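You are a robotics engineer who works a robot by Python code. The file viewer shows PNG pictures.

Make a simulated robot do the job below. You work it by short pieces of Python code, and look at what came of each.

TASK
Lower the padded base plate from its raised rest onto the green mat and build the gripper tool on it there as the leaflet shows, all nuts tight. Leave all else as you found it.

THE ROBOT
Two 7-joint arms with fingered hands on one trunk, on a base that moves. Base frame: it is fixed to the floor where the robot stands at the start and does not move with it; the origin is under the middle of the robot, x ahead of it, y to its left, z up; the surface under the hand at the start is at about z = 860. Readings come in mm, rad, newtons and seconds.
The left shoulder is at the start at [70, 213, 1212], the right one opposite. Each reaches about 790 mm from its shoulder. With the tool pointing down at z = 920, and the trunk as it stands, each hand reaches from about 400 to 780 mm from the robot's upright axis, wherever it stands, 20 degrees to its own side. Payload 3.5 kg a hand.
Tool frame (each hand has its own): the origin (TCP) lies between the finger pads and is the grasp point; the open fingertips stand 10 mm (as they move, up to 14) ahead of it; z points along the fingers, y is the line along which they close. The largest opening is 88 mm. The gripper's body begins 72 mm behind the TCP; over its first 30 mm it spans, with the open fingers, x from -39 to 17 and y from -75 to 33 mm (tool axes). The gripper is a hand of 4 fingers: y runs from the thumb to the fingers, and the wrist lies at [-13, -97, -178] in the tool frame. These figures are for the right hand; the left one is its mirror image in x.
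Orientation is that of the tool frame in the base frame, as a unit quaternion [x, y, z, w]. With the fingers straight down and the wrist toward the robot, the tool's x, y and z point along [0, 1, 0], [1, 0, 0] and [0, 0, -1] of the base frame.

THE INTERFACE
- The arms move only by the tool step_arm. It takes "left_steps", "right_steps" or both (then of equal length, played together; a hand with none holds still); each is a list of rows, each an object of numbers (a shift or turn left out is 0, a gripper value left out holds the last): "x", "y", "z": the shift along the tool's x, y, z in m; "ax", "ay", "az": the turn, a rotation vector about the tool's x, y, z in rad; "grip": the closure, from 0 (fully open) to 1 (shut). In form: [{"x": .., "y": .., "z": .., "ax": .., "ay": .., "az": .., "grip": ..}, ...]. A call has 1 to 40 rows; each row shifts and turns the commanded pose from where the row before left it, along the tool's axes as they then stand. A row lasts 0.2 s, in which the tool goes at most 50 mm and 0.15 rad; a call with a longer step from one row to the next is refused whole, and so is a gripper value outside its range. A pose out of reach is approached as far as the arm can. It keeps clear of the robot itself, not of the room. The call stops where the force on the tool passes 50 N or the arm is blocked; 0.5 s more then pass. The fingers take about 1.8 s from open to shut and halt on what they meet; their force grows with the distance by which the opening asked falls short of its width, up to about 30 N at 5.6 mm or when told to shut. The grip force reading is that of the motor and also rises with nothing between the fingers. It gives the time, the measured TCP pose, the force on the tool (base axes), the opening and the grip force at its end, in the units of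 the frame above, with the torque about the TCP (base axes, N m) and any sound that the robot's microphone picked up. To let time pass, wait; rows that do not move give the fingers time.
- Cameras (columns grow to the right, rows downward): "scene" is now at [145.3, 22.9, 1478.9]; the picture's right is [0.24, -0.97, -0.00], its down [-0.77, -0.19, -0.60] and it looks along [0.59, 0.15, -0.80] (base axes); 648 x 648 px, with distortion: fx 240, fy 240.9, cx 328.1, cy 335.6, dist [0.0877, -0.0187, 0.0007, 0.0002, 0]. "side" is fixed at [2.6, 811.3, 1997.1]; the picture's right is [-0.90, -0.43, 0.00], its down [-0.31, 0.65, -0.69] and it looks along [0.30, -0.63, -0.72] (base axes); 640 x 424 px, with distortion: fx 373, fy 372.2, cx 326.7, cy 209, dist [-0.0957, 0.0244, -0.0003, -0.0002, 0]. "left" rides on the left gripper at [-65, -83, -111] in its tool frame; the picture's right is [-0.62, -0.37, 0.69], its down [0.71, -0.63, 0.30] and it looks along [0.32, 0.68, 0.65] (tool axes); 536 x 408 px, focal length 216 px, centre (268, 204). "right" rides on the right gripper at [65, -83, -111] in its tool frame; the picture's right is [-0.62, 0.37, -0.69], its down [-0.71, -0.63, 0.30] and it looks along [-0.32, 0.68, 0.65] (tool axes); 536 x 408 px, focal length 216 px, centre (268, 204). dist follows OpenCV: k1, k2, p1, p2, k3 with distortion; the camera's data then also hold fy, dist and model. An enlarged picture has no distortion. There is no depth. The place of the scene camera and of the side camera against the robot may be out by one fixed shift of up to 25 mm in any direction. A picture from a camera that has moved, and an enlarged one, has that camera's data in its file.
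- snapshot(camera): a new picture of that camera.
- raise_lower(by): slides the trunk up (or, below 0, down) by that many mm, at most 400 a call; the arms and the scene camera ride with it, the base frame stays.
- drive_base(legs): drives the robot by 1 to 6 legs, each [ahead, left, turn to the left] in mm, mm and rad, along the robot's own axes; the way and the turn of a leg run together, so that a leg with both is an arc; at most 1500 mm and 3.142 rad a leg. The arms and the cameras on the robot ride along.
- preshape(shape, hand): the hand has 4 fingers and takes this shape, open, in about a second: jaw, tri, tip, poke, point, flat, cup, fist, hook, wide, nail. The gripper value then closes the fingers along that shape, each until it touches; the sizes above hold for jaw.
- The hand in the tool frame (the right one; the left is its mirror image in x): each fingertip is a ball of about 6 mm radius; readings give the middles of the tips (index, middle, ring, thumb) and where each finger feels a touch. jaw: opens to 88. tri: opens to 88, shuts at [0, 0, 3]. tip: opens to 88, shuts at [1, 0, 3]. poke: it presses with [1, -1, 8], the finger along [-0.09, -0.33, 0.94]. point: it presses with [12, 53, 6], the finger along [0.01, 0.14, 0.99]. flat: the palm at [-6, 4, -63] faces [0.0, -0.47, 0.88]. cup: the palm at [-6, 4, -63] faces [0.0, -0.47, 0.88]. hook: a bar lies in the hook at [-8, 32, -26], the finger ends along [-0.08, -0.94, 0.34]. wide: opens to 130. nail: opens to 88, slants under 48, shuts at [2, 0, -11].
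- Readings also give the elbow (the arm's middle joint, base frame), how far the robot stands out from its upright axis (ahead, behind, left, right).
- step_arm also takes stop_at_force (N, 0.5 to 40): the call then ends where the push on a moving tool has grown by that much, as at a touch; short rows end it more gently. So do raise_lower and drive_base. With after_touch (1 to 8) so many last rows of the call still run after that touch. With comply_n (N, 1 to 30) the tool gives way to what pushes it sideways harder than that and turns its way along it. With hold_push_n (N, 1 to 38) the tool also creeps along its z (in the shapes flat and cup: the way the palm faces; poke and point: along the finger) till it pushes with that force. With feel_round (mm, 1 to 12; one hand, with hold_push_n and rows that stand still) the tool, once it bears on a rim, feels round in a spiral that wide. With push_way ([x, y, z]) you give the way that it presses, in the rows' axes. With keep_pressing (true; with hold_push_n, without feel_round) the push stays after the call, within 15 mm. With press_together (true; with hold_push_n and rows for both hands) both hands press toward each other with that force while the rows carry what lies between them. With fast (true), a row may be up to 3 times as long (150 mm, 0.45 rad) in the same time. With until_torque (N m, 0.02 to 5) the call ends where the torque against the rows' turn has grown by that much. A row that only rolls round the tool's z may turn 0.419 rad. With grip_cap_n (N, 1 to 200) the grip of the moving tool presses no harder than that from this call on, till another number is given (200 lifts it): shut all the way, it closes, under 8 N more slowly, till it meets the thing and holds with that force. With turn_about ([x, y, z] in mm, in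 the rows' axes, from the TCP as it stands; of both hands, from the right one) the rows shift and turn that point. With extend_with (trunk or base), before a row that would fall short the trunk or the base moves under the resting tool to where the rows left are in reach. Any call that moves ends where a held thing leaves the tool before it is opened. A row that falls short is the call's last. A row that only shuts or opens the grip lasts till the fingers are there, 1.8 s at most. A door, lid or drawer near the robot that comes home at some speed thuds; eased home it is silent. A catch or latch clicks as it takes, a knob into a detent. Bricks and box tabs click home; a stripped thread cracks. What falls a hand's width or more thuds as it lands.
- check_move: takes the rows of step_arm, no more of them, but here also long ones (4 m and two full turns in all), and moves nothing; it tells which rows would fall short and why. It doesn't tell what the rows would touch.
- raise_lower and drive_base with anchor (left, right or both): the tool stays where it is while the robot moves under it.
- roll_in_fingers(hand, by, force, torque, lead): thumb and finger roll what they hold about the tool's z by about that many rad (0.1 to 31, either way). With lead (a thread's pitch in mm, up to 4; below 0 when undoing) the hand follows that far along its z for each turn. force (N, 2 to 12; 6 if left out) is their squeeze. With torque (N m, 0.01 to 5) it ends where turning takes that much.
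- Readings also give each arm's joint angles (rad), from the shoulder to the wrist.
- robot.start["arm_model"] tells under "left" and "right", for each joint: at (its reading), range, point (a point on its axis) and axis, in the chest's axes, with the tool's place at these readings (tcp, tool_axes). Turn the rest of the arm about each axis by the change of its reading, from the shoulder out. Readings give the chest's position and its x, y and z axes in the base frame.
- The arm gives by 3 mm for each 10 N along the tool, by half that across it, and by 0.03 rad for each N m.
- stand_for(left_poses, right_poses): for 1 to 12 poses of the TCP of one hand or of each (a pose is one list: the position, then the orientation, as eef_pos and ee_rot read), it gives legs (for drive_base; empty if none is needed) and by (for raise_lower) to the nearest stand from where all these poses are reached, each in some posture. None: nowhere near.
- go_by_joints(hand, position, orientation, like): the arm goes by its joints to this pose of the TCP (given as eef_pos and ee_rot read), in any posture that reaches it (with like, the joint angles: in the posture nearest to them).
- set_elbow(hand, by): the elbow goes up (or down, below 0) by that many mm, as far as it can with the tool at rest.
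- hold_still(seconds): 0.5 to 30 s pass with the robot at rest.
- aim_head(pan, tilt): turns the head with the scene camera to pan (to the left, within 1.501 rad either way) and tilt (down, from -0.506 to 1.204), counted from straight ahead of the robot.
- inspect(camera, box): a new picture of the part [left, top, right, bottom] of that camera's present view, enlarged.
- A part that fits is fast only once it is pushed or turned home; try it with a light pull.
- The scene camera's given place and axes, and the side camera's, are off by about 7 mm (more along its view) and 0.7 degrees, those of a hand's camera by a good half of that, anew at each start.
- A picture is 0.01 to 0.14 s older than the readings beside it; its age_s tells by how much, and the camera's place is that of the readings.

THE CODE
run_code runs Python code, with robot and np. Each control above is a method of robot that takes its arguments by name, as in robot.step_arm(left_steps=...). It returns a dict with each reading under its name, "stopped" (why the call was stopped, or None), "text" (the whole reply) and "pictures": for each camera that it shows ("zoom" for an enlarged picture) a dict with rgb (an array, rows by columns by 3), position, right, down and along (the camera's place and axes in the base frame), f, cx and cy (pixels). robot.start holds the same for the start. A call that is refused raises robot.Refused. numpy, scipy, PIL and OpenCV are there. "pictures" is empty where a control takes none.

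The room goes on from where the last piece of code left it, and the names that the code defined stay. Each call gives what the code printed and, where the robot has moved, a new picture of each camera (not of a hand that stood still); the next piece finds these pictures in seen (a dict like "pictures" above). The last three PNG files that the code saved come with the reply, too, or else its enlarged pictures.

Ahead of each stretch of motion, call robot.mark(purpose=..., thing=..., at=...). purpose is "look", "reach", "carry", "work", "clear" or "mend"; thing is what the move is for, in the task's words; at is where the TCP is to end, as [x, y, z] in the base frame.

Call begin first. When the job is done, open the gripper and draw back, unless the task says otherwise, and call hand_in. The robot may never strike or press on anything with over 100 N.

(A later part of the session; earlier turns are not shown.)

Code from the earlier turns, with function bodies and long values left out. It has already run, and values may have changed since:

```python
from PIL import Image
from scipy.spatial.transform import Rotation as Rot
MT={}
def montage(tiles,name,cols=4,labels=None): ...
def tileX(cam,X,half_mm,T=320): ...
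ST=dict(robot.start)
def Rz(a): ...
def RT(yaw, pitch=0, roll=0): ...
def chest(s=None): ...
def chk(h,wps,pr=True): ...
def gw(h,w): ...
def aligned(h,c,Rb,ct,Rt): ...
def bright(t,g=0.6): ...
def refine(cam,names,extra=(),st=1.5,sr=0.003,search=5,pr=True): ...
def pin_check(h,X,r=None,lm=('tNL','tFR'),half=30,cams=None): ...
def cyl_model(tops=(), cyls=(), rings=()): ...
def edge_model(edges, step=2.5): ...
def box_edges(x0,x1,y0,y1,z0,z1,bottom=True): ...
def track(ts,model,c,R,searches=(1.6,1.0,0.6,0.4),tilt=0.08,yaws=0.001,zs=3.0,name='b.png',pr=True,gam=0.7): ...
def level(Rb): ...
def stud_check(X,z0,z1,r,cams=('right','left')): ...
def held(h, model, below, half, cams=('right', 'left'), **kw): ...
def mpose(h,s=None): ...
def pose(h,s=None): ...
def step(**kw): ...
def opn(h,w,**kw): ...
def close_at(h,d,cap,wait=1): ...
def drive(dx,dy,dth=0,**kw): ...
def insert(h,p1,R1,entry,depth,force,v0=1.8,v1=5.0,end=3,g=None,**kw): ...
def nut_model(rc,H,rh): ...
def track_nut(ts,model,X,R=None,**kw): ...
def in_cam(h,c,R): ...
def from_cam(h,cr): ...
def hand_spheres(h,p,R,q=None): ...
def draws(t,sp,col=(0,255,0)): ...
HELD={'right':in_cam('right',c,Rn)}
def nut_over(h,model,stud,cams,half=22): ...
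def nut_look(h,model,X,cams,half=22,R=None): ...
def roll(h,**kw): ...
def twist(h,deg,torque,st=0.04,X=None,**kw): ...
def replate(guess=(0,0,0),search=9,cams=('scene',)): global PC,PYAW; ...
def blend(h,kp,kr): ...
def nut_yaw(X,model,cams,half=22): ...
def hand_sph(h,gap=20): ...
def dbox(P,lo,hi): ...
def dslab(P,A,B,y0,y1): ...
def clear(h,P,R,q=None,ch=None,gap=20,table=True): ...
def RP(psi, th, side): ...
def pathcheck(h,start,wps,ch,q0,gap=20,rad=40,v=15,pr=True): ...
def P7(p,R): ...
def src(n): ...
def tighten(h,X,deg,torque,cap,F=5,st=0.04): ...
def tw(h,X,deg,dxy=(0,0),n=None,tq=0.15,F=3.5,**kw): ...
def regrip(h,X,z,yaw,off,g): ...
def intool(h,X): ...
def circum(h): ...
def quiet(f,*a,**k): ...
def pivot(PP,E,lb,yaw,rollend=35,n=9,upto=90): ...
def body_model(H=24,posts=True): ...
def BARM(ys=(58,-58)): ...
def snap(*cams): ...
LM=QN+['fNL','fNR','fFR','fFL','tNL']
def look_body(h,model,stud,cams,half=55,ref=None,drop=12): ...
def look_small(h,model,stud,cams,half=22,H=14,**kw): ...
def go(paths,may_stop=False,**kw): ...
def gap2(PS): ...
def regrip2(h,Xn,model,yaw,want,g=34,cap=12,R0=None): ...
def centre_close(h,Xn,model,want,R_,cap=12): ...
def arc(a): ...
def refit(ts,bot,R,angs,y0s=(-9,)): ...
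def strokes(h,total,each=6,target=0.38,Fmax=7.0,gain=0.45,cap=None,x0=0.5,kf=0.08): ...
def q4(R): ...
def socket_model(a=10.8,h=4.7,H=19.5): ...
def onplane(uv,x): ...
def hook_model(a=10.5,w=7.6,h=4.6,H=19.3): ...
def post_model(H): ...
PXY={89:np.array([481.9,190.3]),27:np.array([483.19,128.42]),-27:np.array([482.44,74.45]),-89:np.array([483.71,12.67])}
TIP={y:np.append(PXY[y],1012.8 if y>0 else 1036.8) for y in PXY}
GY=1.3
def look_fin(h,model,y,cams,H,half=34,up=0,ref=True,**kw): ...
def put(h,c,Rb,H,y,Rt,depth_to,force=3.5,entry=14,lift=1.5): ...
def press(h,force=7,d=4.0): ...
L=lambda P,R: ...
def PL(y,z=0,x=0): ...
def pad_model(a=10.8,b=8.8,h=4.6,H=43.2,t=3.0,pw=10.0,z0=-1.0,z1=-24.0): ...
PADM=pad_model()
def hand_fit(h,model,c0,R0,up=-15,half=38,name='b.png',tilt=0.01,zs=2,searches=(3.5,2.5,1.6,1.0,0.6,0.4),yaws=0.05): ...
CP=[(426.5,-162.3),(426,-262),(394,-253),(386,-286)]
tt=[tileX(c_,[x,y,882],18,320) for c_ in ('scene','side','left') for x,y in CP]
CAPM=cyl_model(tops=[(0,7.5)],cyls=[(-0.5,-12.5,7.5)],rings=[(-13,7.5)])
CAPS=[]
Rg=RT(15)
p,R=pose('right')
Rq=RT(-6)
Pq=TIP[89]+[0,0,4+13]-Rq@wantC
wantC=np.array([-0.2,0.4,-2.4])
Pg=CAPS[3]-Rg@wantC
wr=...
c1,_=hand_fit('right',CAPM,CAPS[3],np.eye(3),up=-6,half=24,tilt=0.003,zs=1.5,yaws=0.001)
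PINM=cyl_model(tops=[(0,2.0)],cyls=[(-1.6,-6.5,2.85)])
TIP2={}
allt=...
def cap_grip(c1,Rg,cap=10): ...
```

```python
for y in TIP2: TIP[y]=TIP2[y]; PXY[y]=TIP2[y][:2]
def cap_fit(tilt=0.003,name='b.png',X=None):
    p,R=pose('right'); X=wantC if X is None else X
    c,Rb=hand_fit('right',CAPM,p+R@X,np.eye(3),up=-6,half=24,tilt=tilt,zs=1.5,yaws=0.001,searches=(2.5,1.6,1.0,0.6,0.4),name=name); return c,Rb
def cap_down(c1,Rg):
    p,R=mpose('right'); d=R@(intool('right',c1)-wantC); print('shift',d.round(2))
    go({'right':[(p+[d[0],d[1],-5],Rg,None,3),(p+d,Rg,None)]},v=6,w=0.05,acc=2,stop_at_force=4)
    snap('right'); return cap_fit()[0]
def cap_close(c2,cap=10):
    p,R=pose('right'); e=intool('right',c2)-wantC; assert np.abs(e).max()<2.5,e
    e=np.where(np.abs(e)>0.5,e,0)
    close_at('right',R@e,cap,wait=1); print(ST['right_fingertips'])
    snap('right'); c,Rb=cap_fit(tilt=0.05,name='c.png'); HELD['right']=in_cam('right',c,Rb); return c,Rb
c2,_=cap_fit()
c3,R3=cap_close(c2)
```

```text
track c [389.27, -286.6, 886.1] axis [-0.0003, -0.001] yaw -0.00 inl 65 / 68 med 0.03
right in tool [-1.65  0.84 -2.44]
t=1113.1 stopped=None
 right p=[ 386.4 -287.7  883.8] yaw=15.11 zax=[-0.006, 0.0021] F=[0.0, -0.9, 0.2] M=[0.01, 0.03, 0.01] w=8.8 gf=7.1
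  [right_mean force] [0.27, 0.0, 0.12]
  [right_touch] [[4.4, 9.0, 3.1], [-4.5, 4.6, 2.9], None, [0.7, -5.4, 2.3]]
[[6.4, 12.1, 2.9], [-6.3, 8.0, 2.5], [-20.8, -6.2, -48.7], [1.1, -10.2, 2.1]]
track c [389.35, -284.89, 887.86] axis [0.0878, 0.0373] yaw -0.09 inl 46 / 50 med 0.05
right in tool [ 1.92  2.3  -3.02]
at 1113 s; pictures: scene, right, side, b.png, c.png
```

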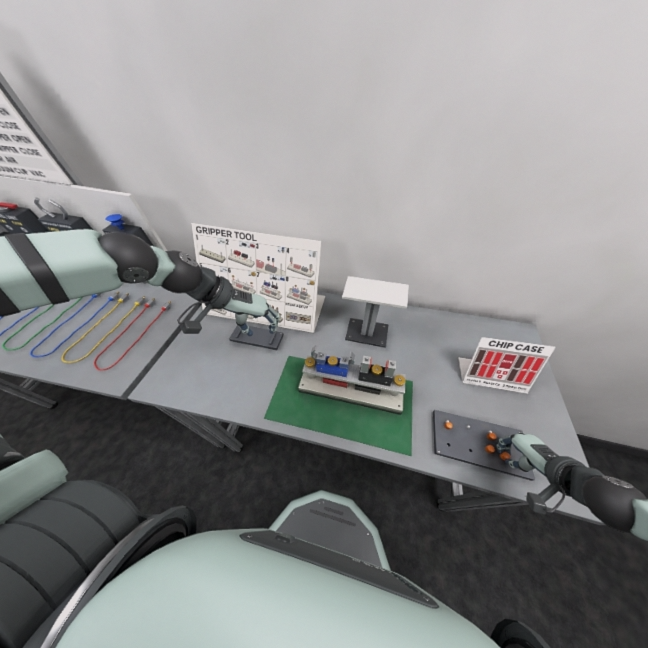

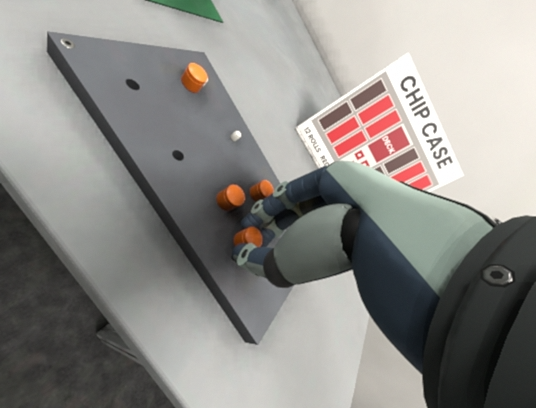

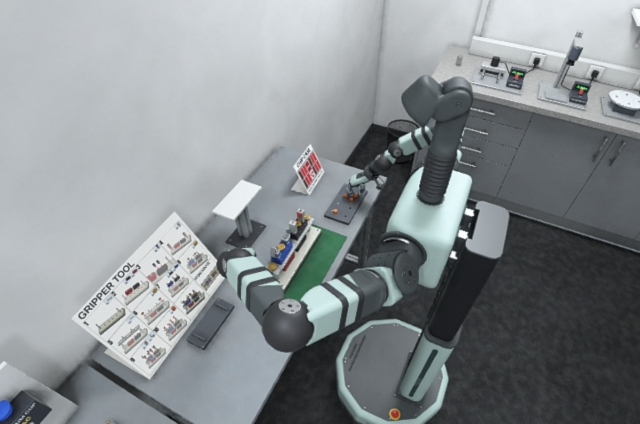

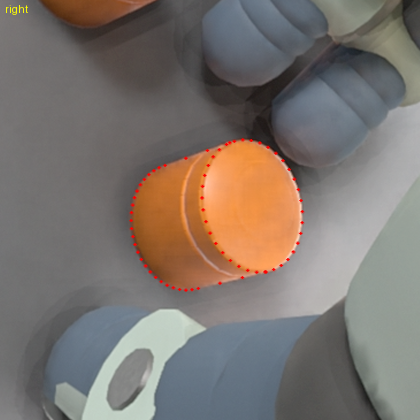

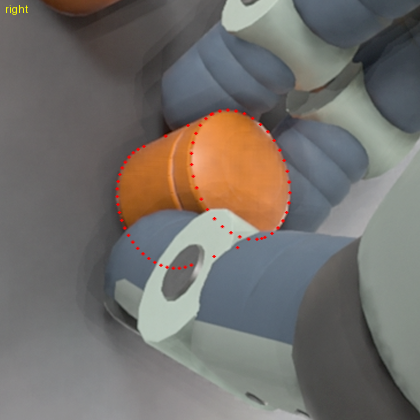

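```python
def cap_carry(y,yaw,c,Rb,via,dy=0,cams=('right','left','side')):
    p,R=pose('right'); off=intool('right',c); ax=R.T@Rb[:,2]
    Rq=RT(yaw); a=Rq@ax; v=np.cross(a,[0,0,1.]); Rq=Rot.from_rotvec(v*0.7).as_matrix()@Rq
    Pq=TIP[y]+[0,0,4.5]-Rq@(off-13*ax)
    wr=[(p+[0,0,60],R,None,30)]+via+[(Pq+[0,dy,42],Rq,None,14),(Pq+[0,dy*0.8,12],Rq,None,6),(Pq,Rq,None)]
    pathcheck('right',(p,R),wr,chest(),ST['right_joint angles'],gap=13)
    robot.mark(purpose='carry',thing='orange cap',at=(Pq-[0,0,12.7]).tolist())
    go({'right':wr},v=32,w=0.1)
    return look_fin('right',CAPM,y,cams,13,half=22,up=-9,tilt=0.08,yaws=0.001)
c,Rb,ts=cap_carry(89,-2,c3,R3,[(np.array([425,-140,1060.]),RT(12),None,70),(np.array([465,60,1090.]),RT(4),None,60)],dy=-7)
print(intool('right',c),ST['right_fingertips'])
```

```text
right ikerr 0.1 [2.02, -0.34, 1.06, 1.58, 1.17, 0.24, 0.4] {'table': (32, 11, [386.0, -288.0, 887.0]), 'tool': (7, 10, [480.0, 189.0, 1027.0])}
t=1118.8 stopped=None
 right p=[ 480.1  187.3 1027.1] yaw=-1.88 zax=[0.0694, 0.0059] F=[0.8, 0.1, -0.5] M=[0.0, -0.02, 0.0] w=6.9 gf=7.0
  [right_touch] [[4.4, 7.6, 3.3], [-3.9, 4.6, 4.1], None, [0.2, -6.0, 1.7]]
refine right [0.6, -0.7, 0.4] [0.09, 0.03, 0.05] n 5 max 0.11
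refine left [-0.1, -0.1, -0.8] [0.09, 0.2, -0.08] n 6 max 0.2
refine side [1.2, 2.0, 0.3] [-0.04, 0.04, -0.06] n 5 max 0.28
from hand [ 483.37  190.51 1030.44]
track c [482.52, 190.74, 1030.95] axis [0.0296, -0.0326] yaw -16.83 inl 118 / 131 med 0.10
bottom [ 482.14  191.16 1017.96] off [0.62 0.84 5.04]
[ 2.12  1.46 -3.59] [[8.8, 11.0, 3.1], [-6.3, 8.0, 2.5], [-20.6, -2.6, -55.4], [0.5, -10.4, 0.5]]
at 1119 s; pictures: scene, right, side, b.png
```

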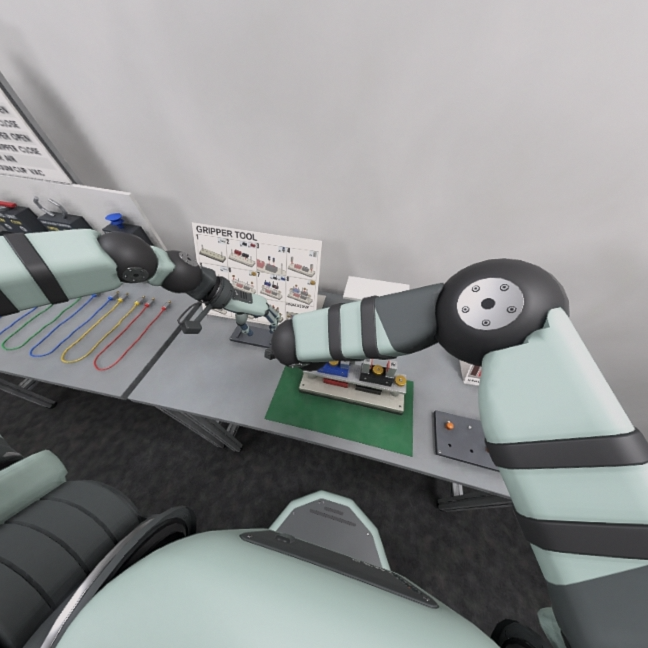

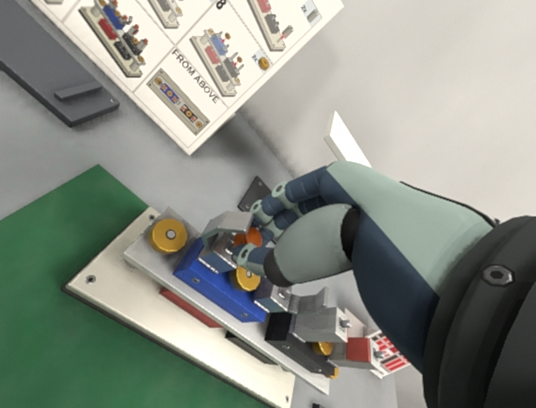

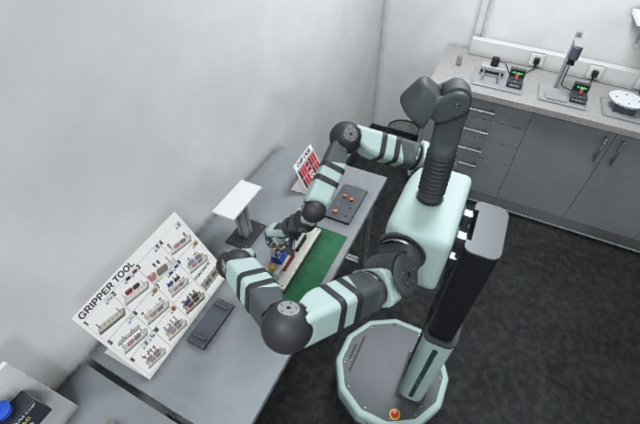

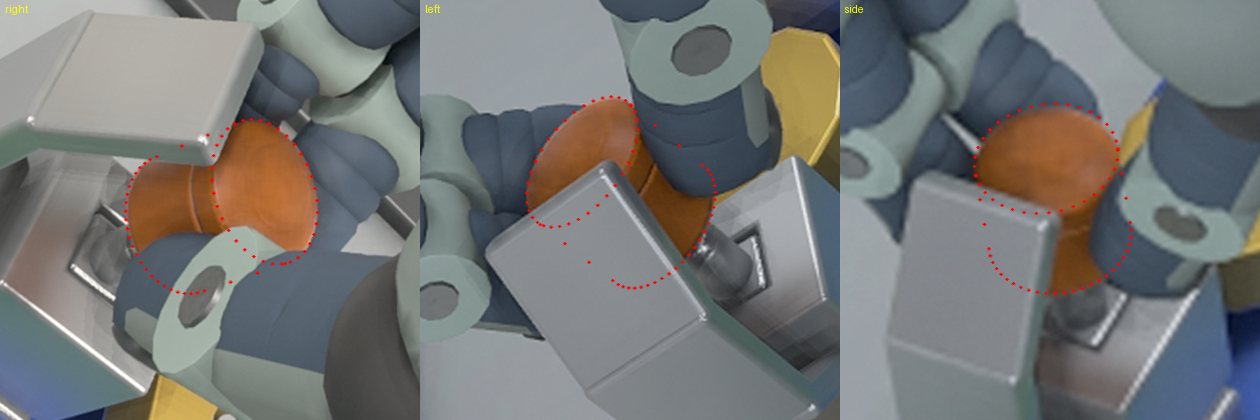

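```python
def cap_put(c,Rb,y,seat,force=3.5):
    bot=c-13*Rb[:,2]; tz=max(bot[2]-2,TIP[y][2]+1.5)
    p1,R1=aligned('right',bot,Rb,np.append(PXY[y],tz),level(Rb)); print('shift',(p1-pose('right')[0]).round(2))
    r=insert('right',p1,R1,entry=20,depth=tz-seat+2.0,force=force,v0=1.3,v1=1.3,end=3); print('heard',r.get('heard')); return r
r=cap_put(c,Rb,89,1004.6)
c,Rb,ts=look_fin('right',CAPM,89,('right','left','side'),13,half=22,up=-9,tilt=0.08,yaws=0.001)
print(intool('right',c),ST['right_fingertips'])
```

```text
shift [-0.89 -0.54 -1.97]
t=1121.9 stopped=stopped in row 13 (right hand): the force on the tool changed by as much as was asked; the commanded pose now lies on the row's line, as far along as the tool got
 right p=[ 481.5  187.6 1015.2] yaw=-2.05 zax=[0.0928, -0.0271] F=[-1.3, 0.5, 2.6] M=[0.02, 0.0, 0.01] w=5.5 gf=10.2
  [right_touch] [[6.7, 7.0, 2.9], [-5.2, 2.7, 7.8], None, [0.1, -4.6, 2.2]]
went down 10.0 of 13.4
heard None
refine right [-0.0, -0.7, 0.9] [0.04, -0.02, -0.01] n 4 max 0.05
refine left [-0.2, -0.3, -0.7] [0.11, 0.18, -0.09] n 5 max 0.2
refine side [1.5, 1.7, 1.8] [-0.0, 0.07, -0.07] n 4 max 0.22
from hand [ 482.12  190.03 1019.24]
track c [482.05, 189.5, 1021.73] axis [0.0301, 0.0577] yaw -17.25 inl 88 / 105 med 0.13
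bottom [ 481.66  188.75 1008.76] off [ 0.14 -1.57 -4.16]
[ 1.52  1.67 -6.06] [[7.5, 6.6, 2.0], [-8.4, 5.5, 3.3], [-20.6, -2.6, -55.4], [-0.8, -6.1, 0.9]]
at 1122 s; pictures: scene, right, side, b.png
```

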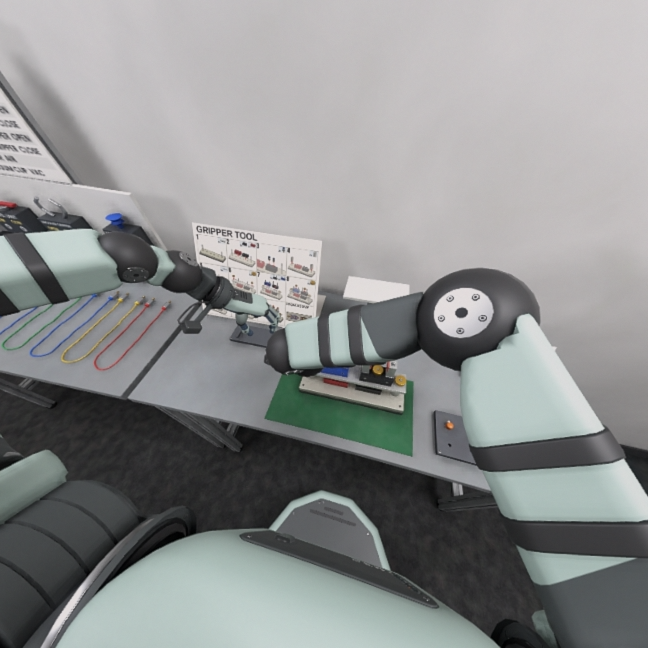

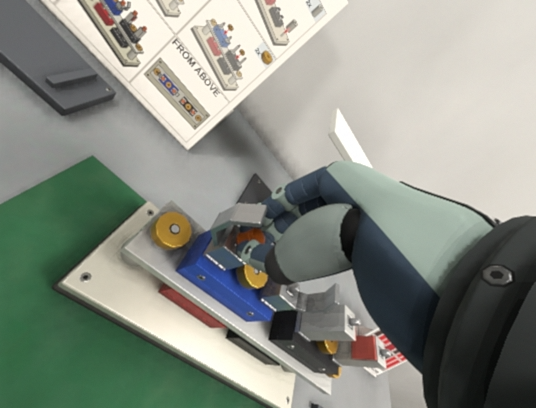

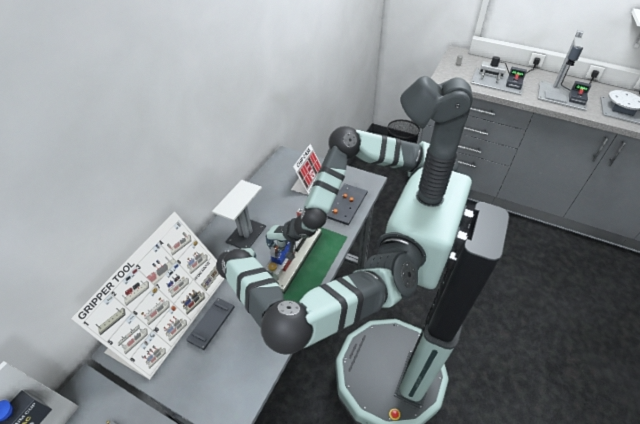

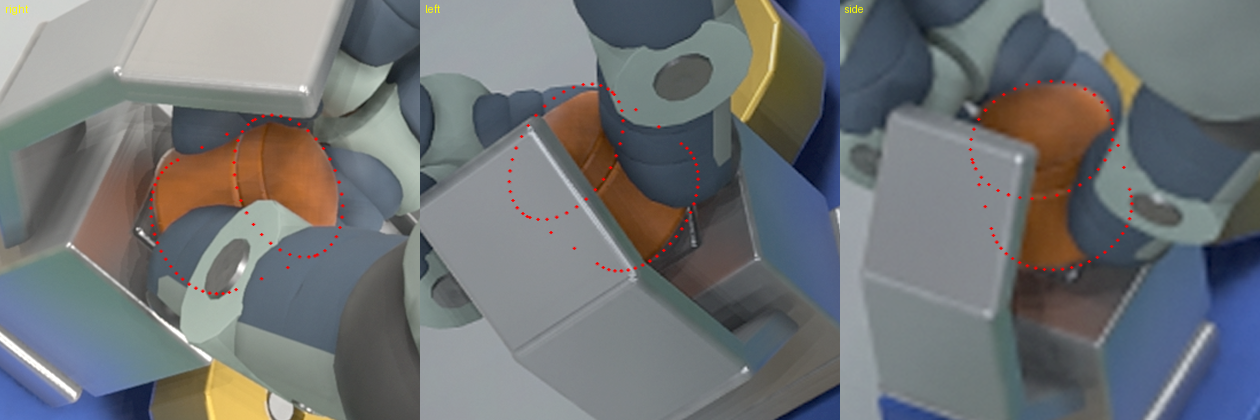

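```python
ts=[tileX(c_,TIP[89]+[0,0,1],16,560) for c_ in ('right','left','side')]
montage([bright(t,0.7) for t in ts],'a.png',cols=3)
for ax in ((0,-0.25),(0.1,-0.3),(-0.1,-0.3)):
    R0=Rot.from_rotvec([-ax[1],ax[0],0]).as_matrix()
    track(ts,CAPM,TIP[89]+[0,0,-5]+13*R0[:,2]+[0,1,0],R0,searches=(2.5,1.6,1.0,0.6,0.4),tilt=0.2,zs=3)
```

```text
track c [481.34, 188.2, 1020.95] axis [-0.1494, -0.1412] yaw 0.48 inl 73 / 89 med 0.14
track c [483.04, 187.99, 1021.36] axis [0.0924, -0.2017] yaw 0.32 inl 92 / 103 med 0.14
track c [481.33, 188.16, 1020.93] axis [-0.1531, -0.1462] yaw 0.27 inl 77 / 91 med 0.15
at 1122 s; pictures: a.png, b.png
```

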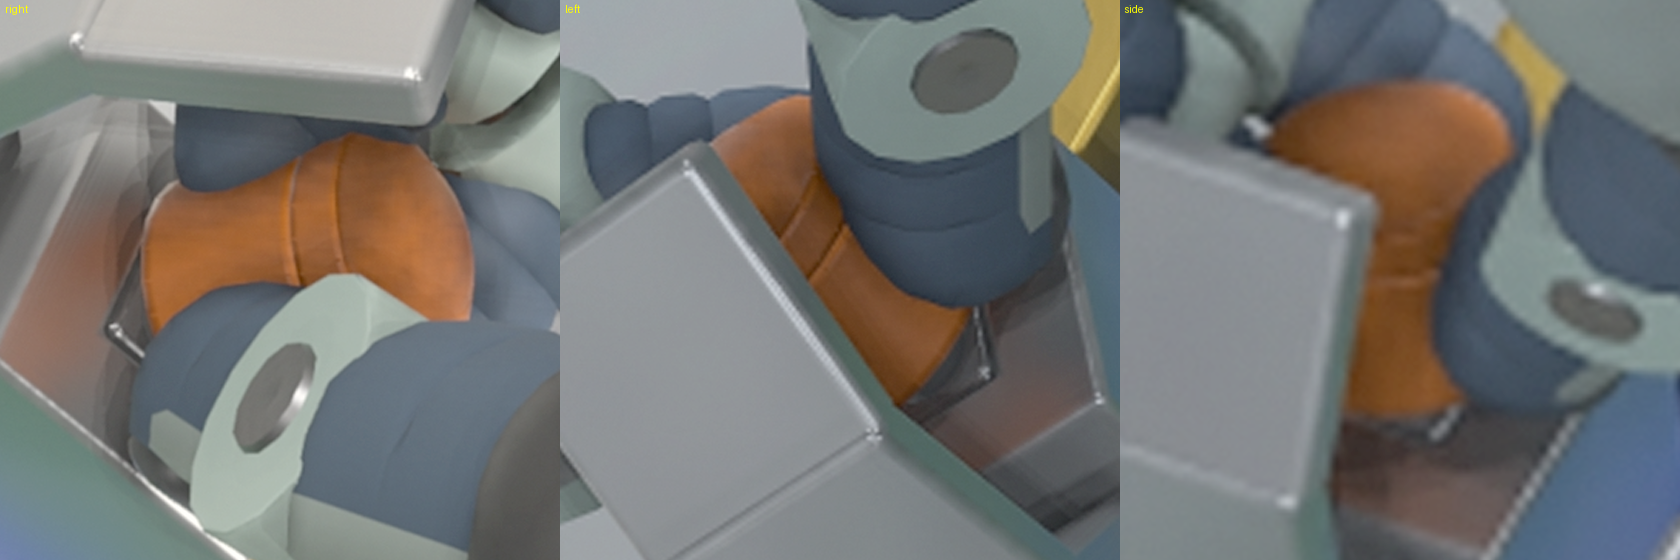

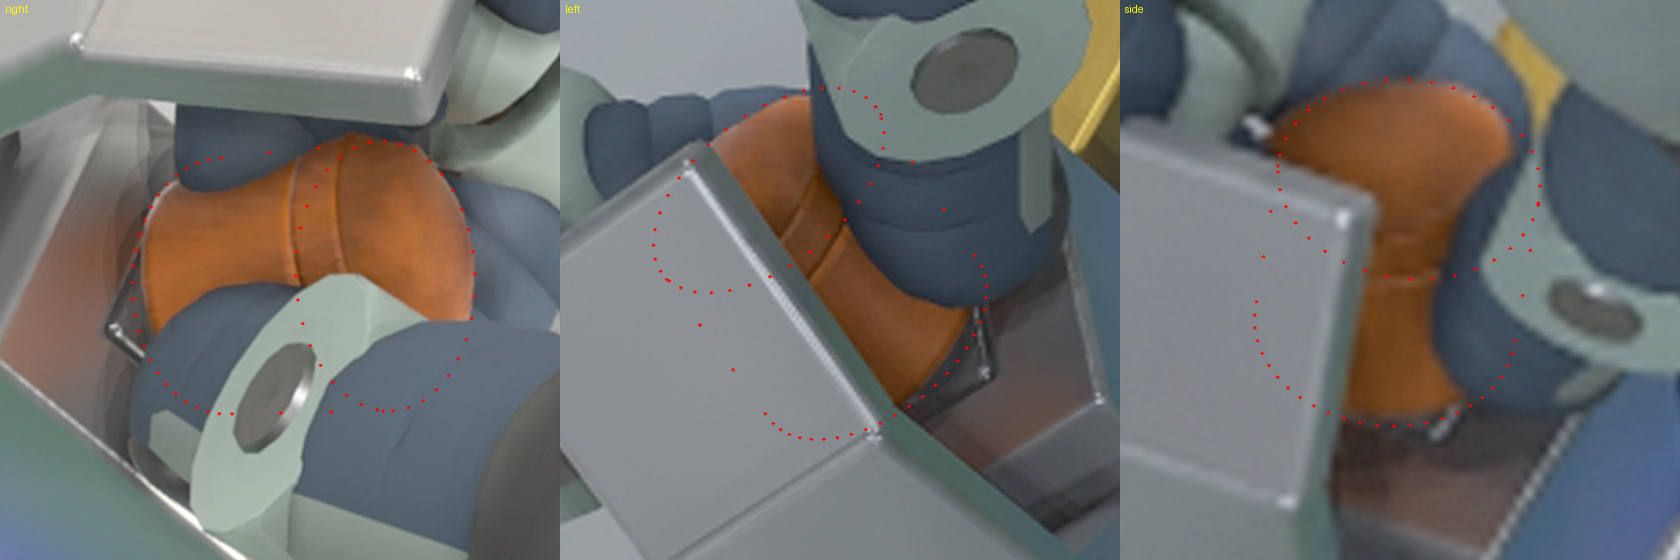

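```python
robot.mark(purpose='clear',thing='orange cap',at=pose('right')[0].tolist())
r=opn('right',28); print(ST['right_ft_force'],ST['right_grip_width'],r.get('heard'),ST['right_fingertips'])
snap('right','left','side')
for c_ in ('right','left','side'): refine(c_,LM,st=3 if c_=='side' else 1.5)
ts=[tileX(c_,TIP[89]+[0,0,1],16,560) for c_ in ('right','left','side')]
montage([bright(t,0.7) for t in ts],'a.png',cols=3)
for z in (1017.8,1021): c,Rb=track(ts,CAPM,np.append(PXY[89],z),np.eye(3),searches=(2.0,1.6,1.0,0.6,0.4),tilt=0.1,zs=3)
```

```text
[-0.1, 0.2, 0.2] 29.1 None [[6.9, 19.6, 3.1], [-6.9, 19.6, 3.6], [-20.8, -4.8, -47.8], [0.5, -20.2, 1.2]]
refine right [-0.7, -0.6, -0.3] [0.07, 0.05, 0.05] n 4 max 0.04
refine left [-0.1, -0.1, -0.7] [0.1, 0.18, -0.09] n 5 max 0.16
refine side [1.7, 2.1, 1.8] [-0.02, 0.09, -0.06] n 4 max 0.23
track c [481.06, 191.21, 1017.67] axis [-0.148, 0.1451] yaw 0.63 inl 141 / 150 med 0.14
track c [482.43, 190.07, 1017.71] axis [0.0188, -0.0112] yaw 0.01 inl 149 / 152 med 0.09
at 1123 s; pictures: scene, right, side, a.png, b.png
```

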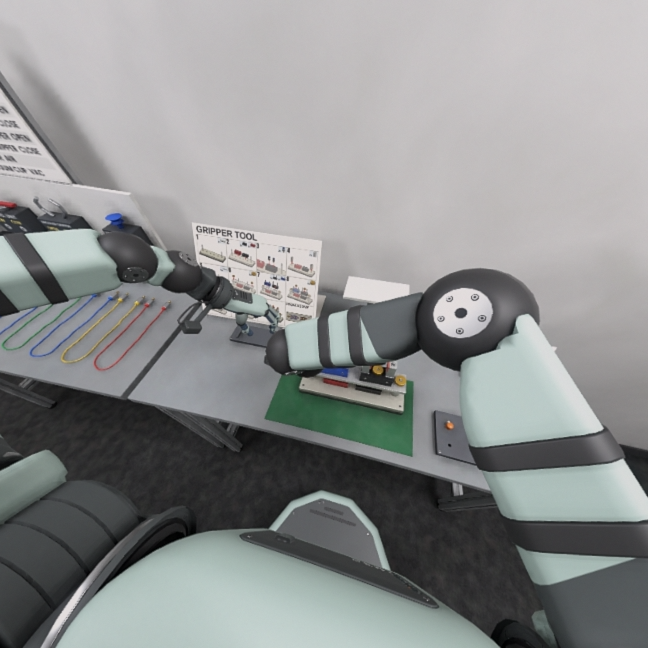

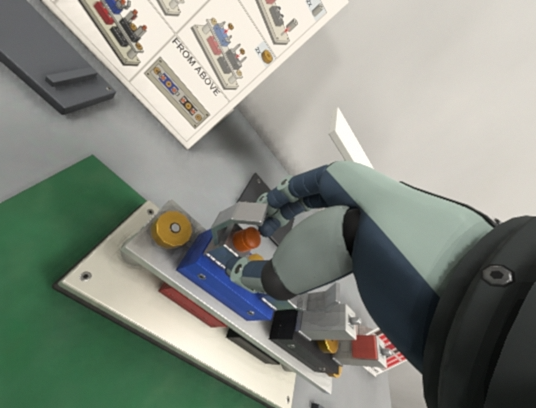

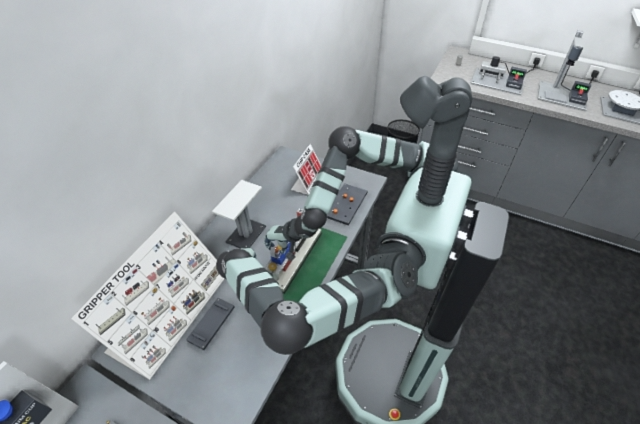

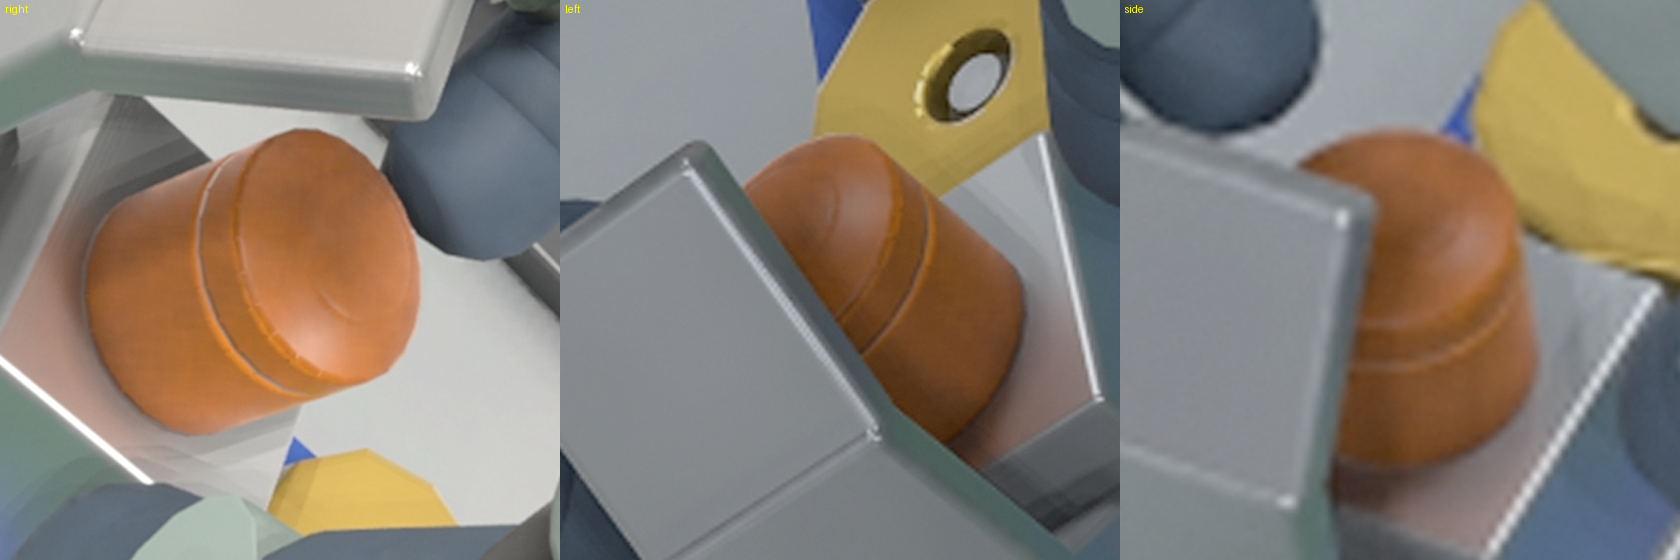

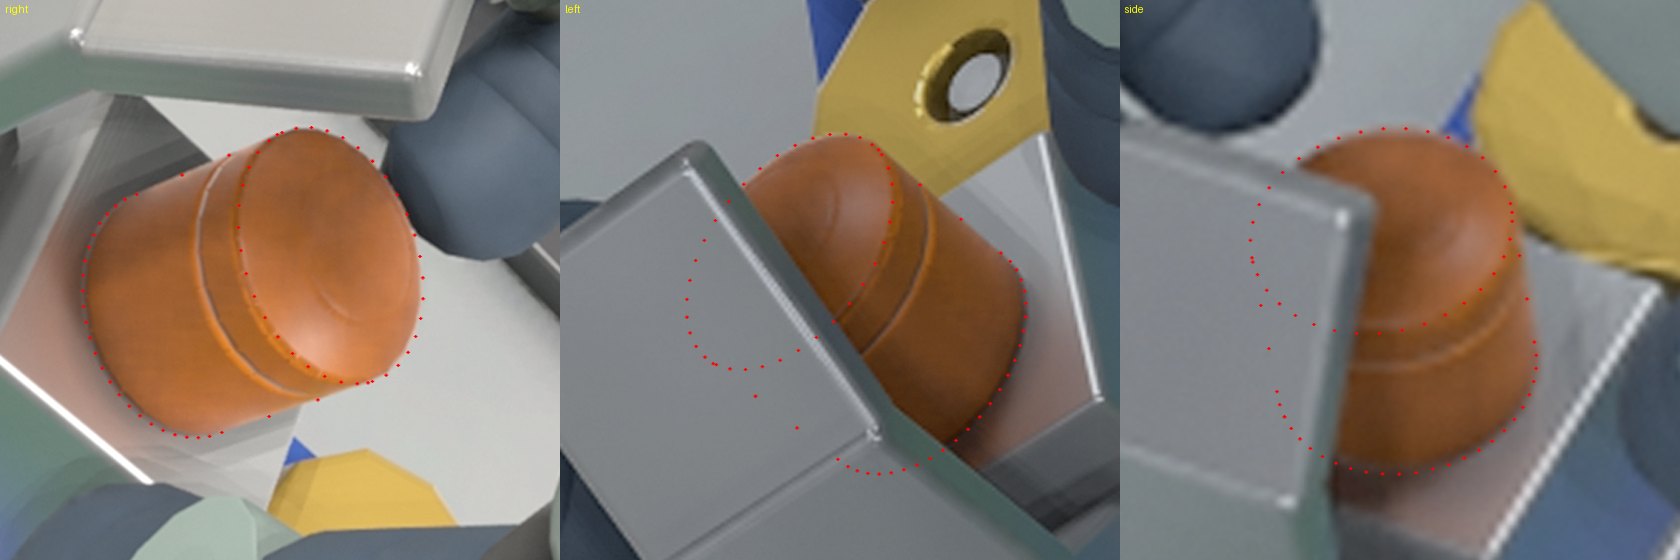

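```python
def cap_reach(k,yaw,via,rise=48,name='orange cap'):
    p,R=pose('right'); Rg=RT(yaw); Pg=CAPS[k]-Rg@wantC
    wr=[(p+[0,-3,rise],R,None,14)]+via+[(Pg+[3,12,70],Rg,gw('right',28),30),(Pg+[0,0,16],Rg,gw('right',28))]
    pathcheck('right',(p,R),wr+[(Pg,Rg)],chest(),ST['right_joint angles'],gap=20)
    robot.mark(purpose='reach',thing=name,at=Pg.tolist())
    go({'right':wr},v=32,w=0.1)
    snap('right'); c1,_=hand_fit('right',CAPM,CAPS[k],np.eye(3),up=-6,half=24,tilt=0.003,zs=1.5,yaws=0.001)
    return c1,Rg
def cap_check(keys,name='a.png'):
    snap('scene','side','left'); refine('scene',LM); refine('side',LM,st=3); refine('left',LM); allt=[]
    for y in keys:
        top=np.append(PXY[y],TIP[y][2]-8.2+13); ts=[tileX(c_,top-[0,0,6],20,360) for c_ in ('scene','left','side')]
        c,Rb=track(ts,CAPM,top,np.eye(3),searches=(2.0,1.6,1.0,0.6,0.4),tilt=0.03,zs=2,name=name); print(y,'off',(c-top).round(2)); allt+=MT[name][0]
    montage(allt,name,cols=3)
c1,Rg=cap_reach(2,40,[(np.array([465,60,1085.]),RT(8),None,50),(np.array([430,-130,1050.]),RT(28),None,70)],rise=52,name='second orange cap')
cap_check([89])
r=robot.inspect(camera='side',box=[125,290,215,375]); Image.fromarray(r['pictures']['zoom']['rgb']).resize((1280,848),Image.LANCZOS).save('c.png')
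```

```text
right ikerr 0.1 [1.89, 1.43, 0.53, 1.92, 0.25, -0.03, -1.93] {'tool': (8, 10, [482.0, 187.0, 1018.0]), 'table': (29, 11, [394.0, -255.0, 884.0])}
t=1128.5 stopped=None
 right p=[ 392.3 -254.1  901.3] yaw=39.84 zax=[0.0008, 0.0018] F=[-0.2, 0.9, 0.0] M=[-0.02, 0.02, 0.03] w=29.5 gf=0.0
track c [395.02, -253.95, 887.03] axis [-0.0, -0.0013] yaw -0.00 inl 65 / 67 med 0.05
right in tool [-1.73  2.35 13.09]
refine scene [0.1, -0.1, -0.4] [0.01, -0.01, 0.02] n 7 max 0.2
refine side [1.1, 2.2, 0.6] [-0.05, 0.04, -0.05] n 5 max 0.29
refine left [0.3, 0.6, 1.1] [0.11, 0.11, -0.04] n 6 max 0.17
track c [482.1, 190.5, 1017.98] axis [0.0056, 0.004] yaw -0.00 inl 146 / 160 med 0.10
89 off [0.59 0.18 0.26]
at 1129 s; pictures: scene, right, side, b.png, a.png, c.png
```

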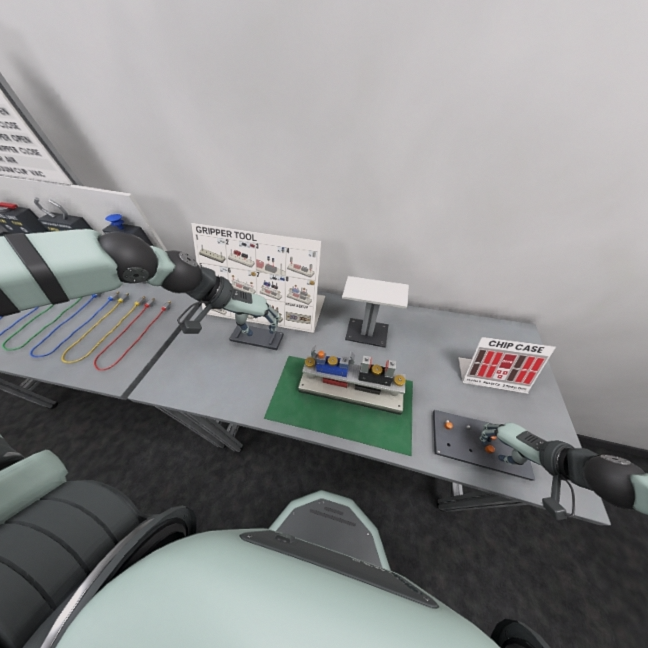

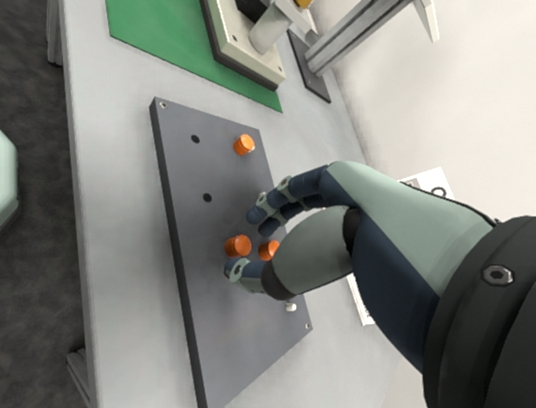

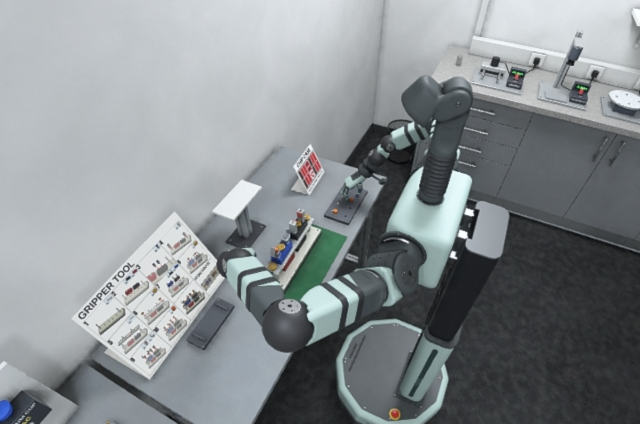

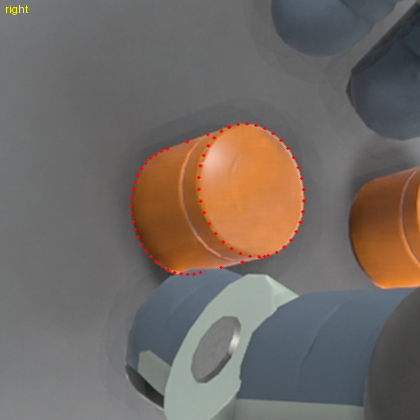

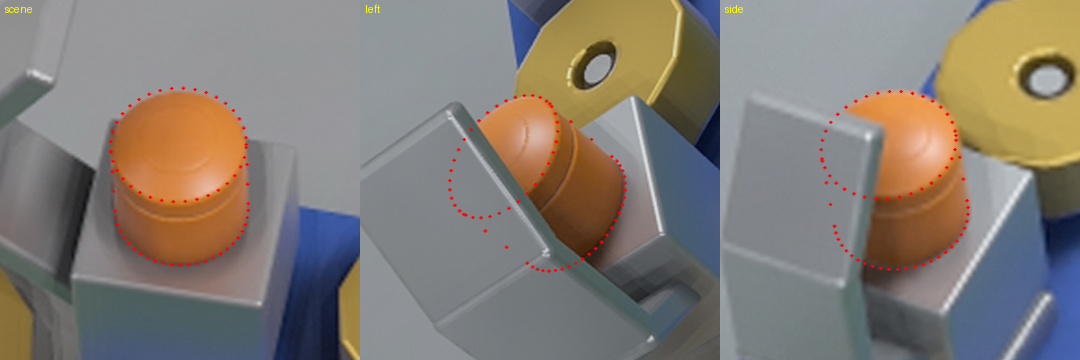

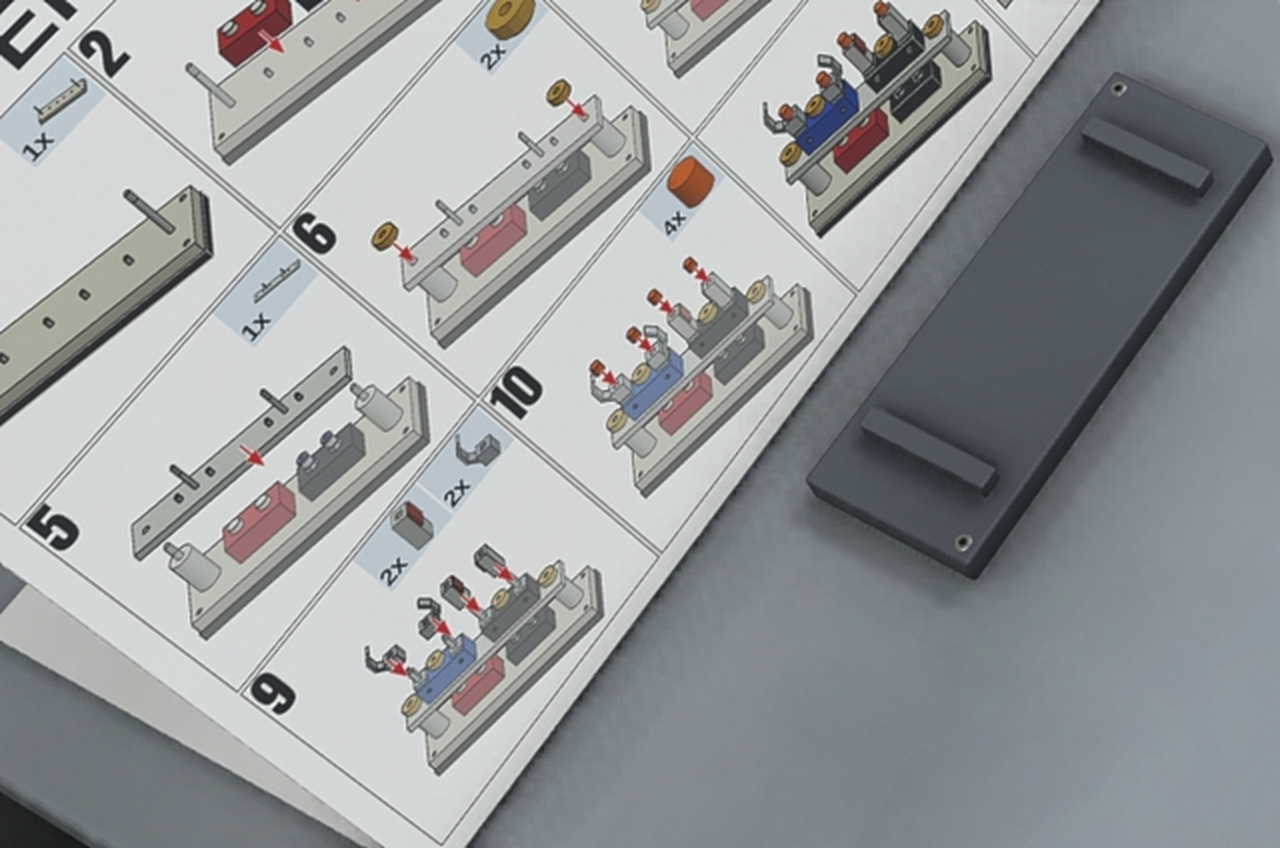

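```python
c2=cap_down(c1,Rg)
c3,R3=cap_close(c2,cap=3)
```

```text
shift [  2.49   0.11 -15.48]
t=1130.0 stopped=None
 right p=[ 395.2 -255.5  885.3] yaw=39.84 zax=[0.0008, 0.0018] F=[-0.4, -0.3, 0.4] M=[-0.04, -0.03, 0.02] w=29.5 gf=0.0
track c [394.71, -253.1, 886.42] axis [0.0, -0.0] yaw 0.00 inl 66 / 67 med 0.05
right in tool [ 0.34 -0.21 -3.1 ]
t=1132.0 stopped=None
 right p=[ 393.  -255.2  884. ] yaw=39.84 zax=[0.0008, 0.0018] F=[0.1, 0.3, 0.7] M=[0.04, -0.03, 0.0] w=9.5 gf=2.6
  [right_mean force] [-0.17, -0.22, 0.28]
  [right_touch] [[4.3, 3.7, 1.5], [-5.2, 6.1, 3.0], None, [-0.9, -7.9, 2.3]]
[[7.2, 7.9, 3.5], [-7.7, 10.7, 3.6], [-20.5, -6.3, -47.5], [0.4, -12.5, 2.9]]
track c [396.82, -253.8, 886.4] axis [0.0431, -0.0016] yaw 0.00 inl 48 / 52 med 0.06
right in tool [-1.91  0.2  -1.84]
at 1132 s; pictures: scene, right, side, b.png, c.png
```

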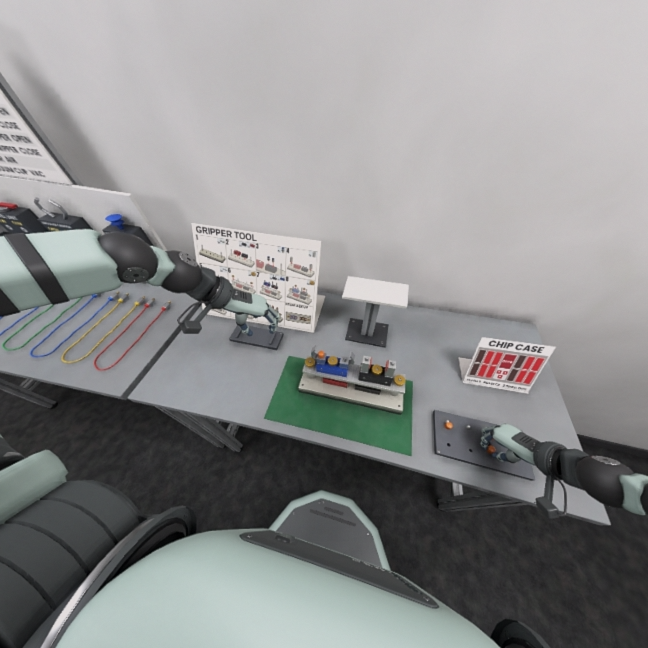

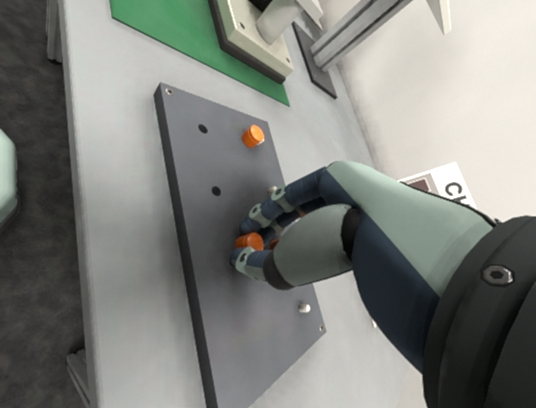

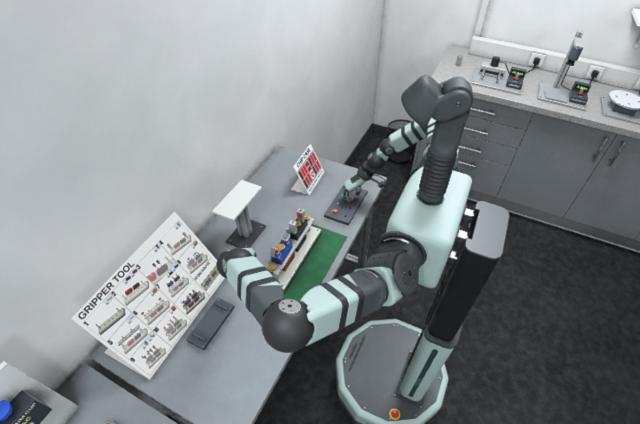

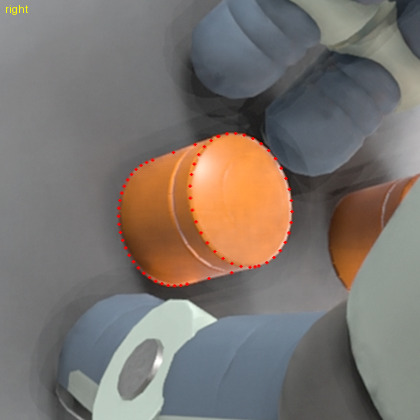

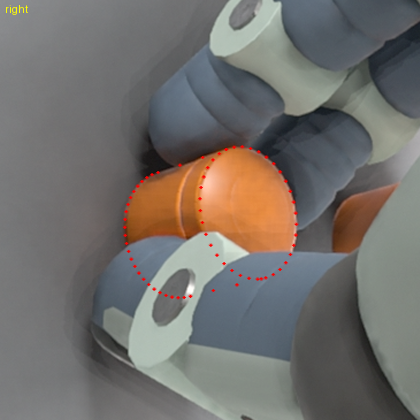

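```python
c,Rb,ts=cap_carry(27,14,c3,R3,[(np.array([425,-140,1060.]),RT(30),None,70),(np.array([465,40,1090.]),RT(18),None,50)],dy=7)
print(intool('right',c),ST['right_fingertips'])
```

```text
right ikerr 0.1 [2.03, -0.03, 1.04, 1.84, 0.96, 0.36, 0.02] {'table': (32, 11, [393.0, -255.0, 886.0]), 'tool': (8, 10, [483.0, 130.0, 1028.0])}
t=1137.3 stopped=None
 right p=[ 482.2  131.  1029.9] yaw=14.08 zax=[0.0317, -0.0146] F=[0.1, 0.4, 0.8] M=[0.0, -0.04, 0.0] w=8.6 gf=3.1
  [right_touch] [[5.1, 4.3, 1.6], [-4.6, 5.9, 2.8], None, [-0.4, -7.3, 2.0]]
refine right [0.4, -0.0, 0.3] [-0.01, -0.05, 0.06] n 3 max 0.07
refine left [-0.2, 0.8, 1.2] [0.07, -0.02, -0.02] n 6 max 0.15
refine side [1.3, 2.0, 0.5] [-0.04, 0.05, -0.06] n 5 max 0.28
from hand [ 483.62  129.84 1030.54]
track c [483.09, 130.5, 1032.08] axis [0.0535, 0.0293] yaw -25.82 inl 148 / 159 med 0.08
bottom [ 482.39  130.12 1019.1 ] off [-0.77  1.65  6.29]
[-1.15 -0.1  -3.4 ] [[8.0, 7.8, 2.5], [-7.6, 9.4, 2.8], [-21.1, -4.8, -50.9], [1.1, -12.5, 2.3]]
at 1137 s; pictures: scene, right, side, b.png
```

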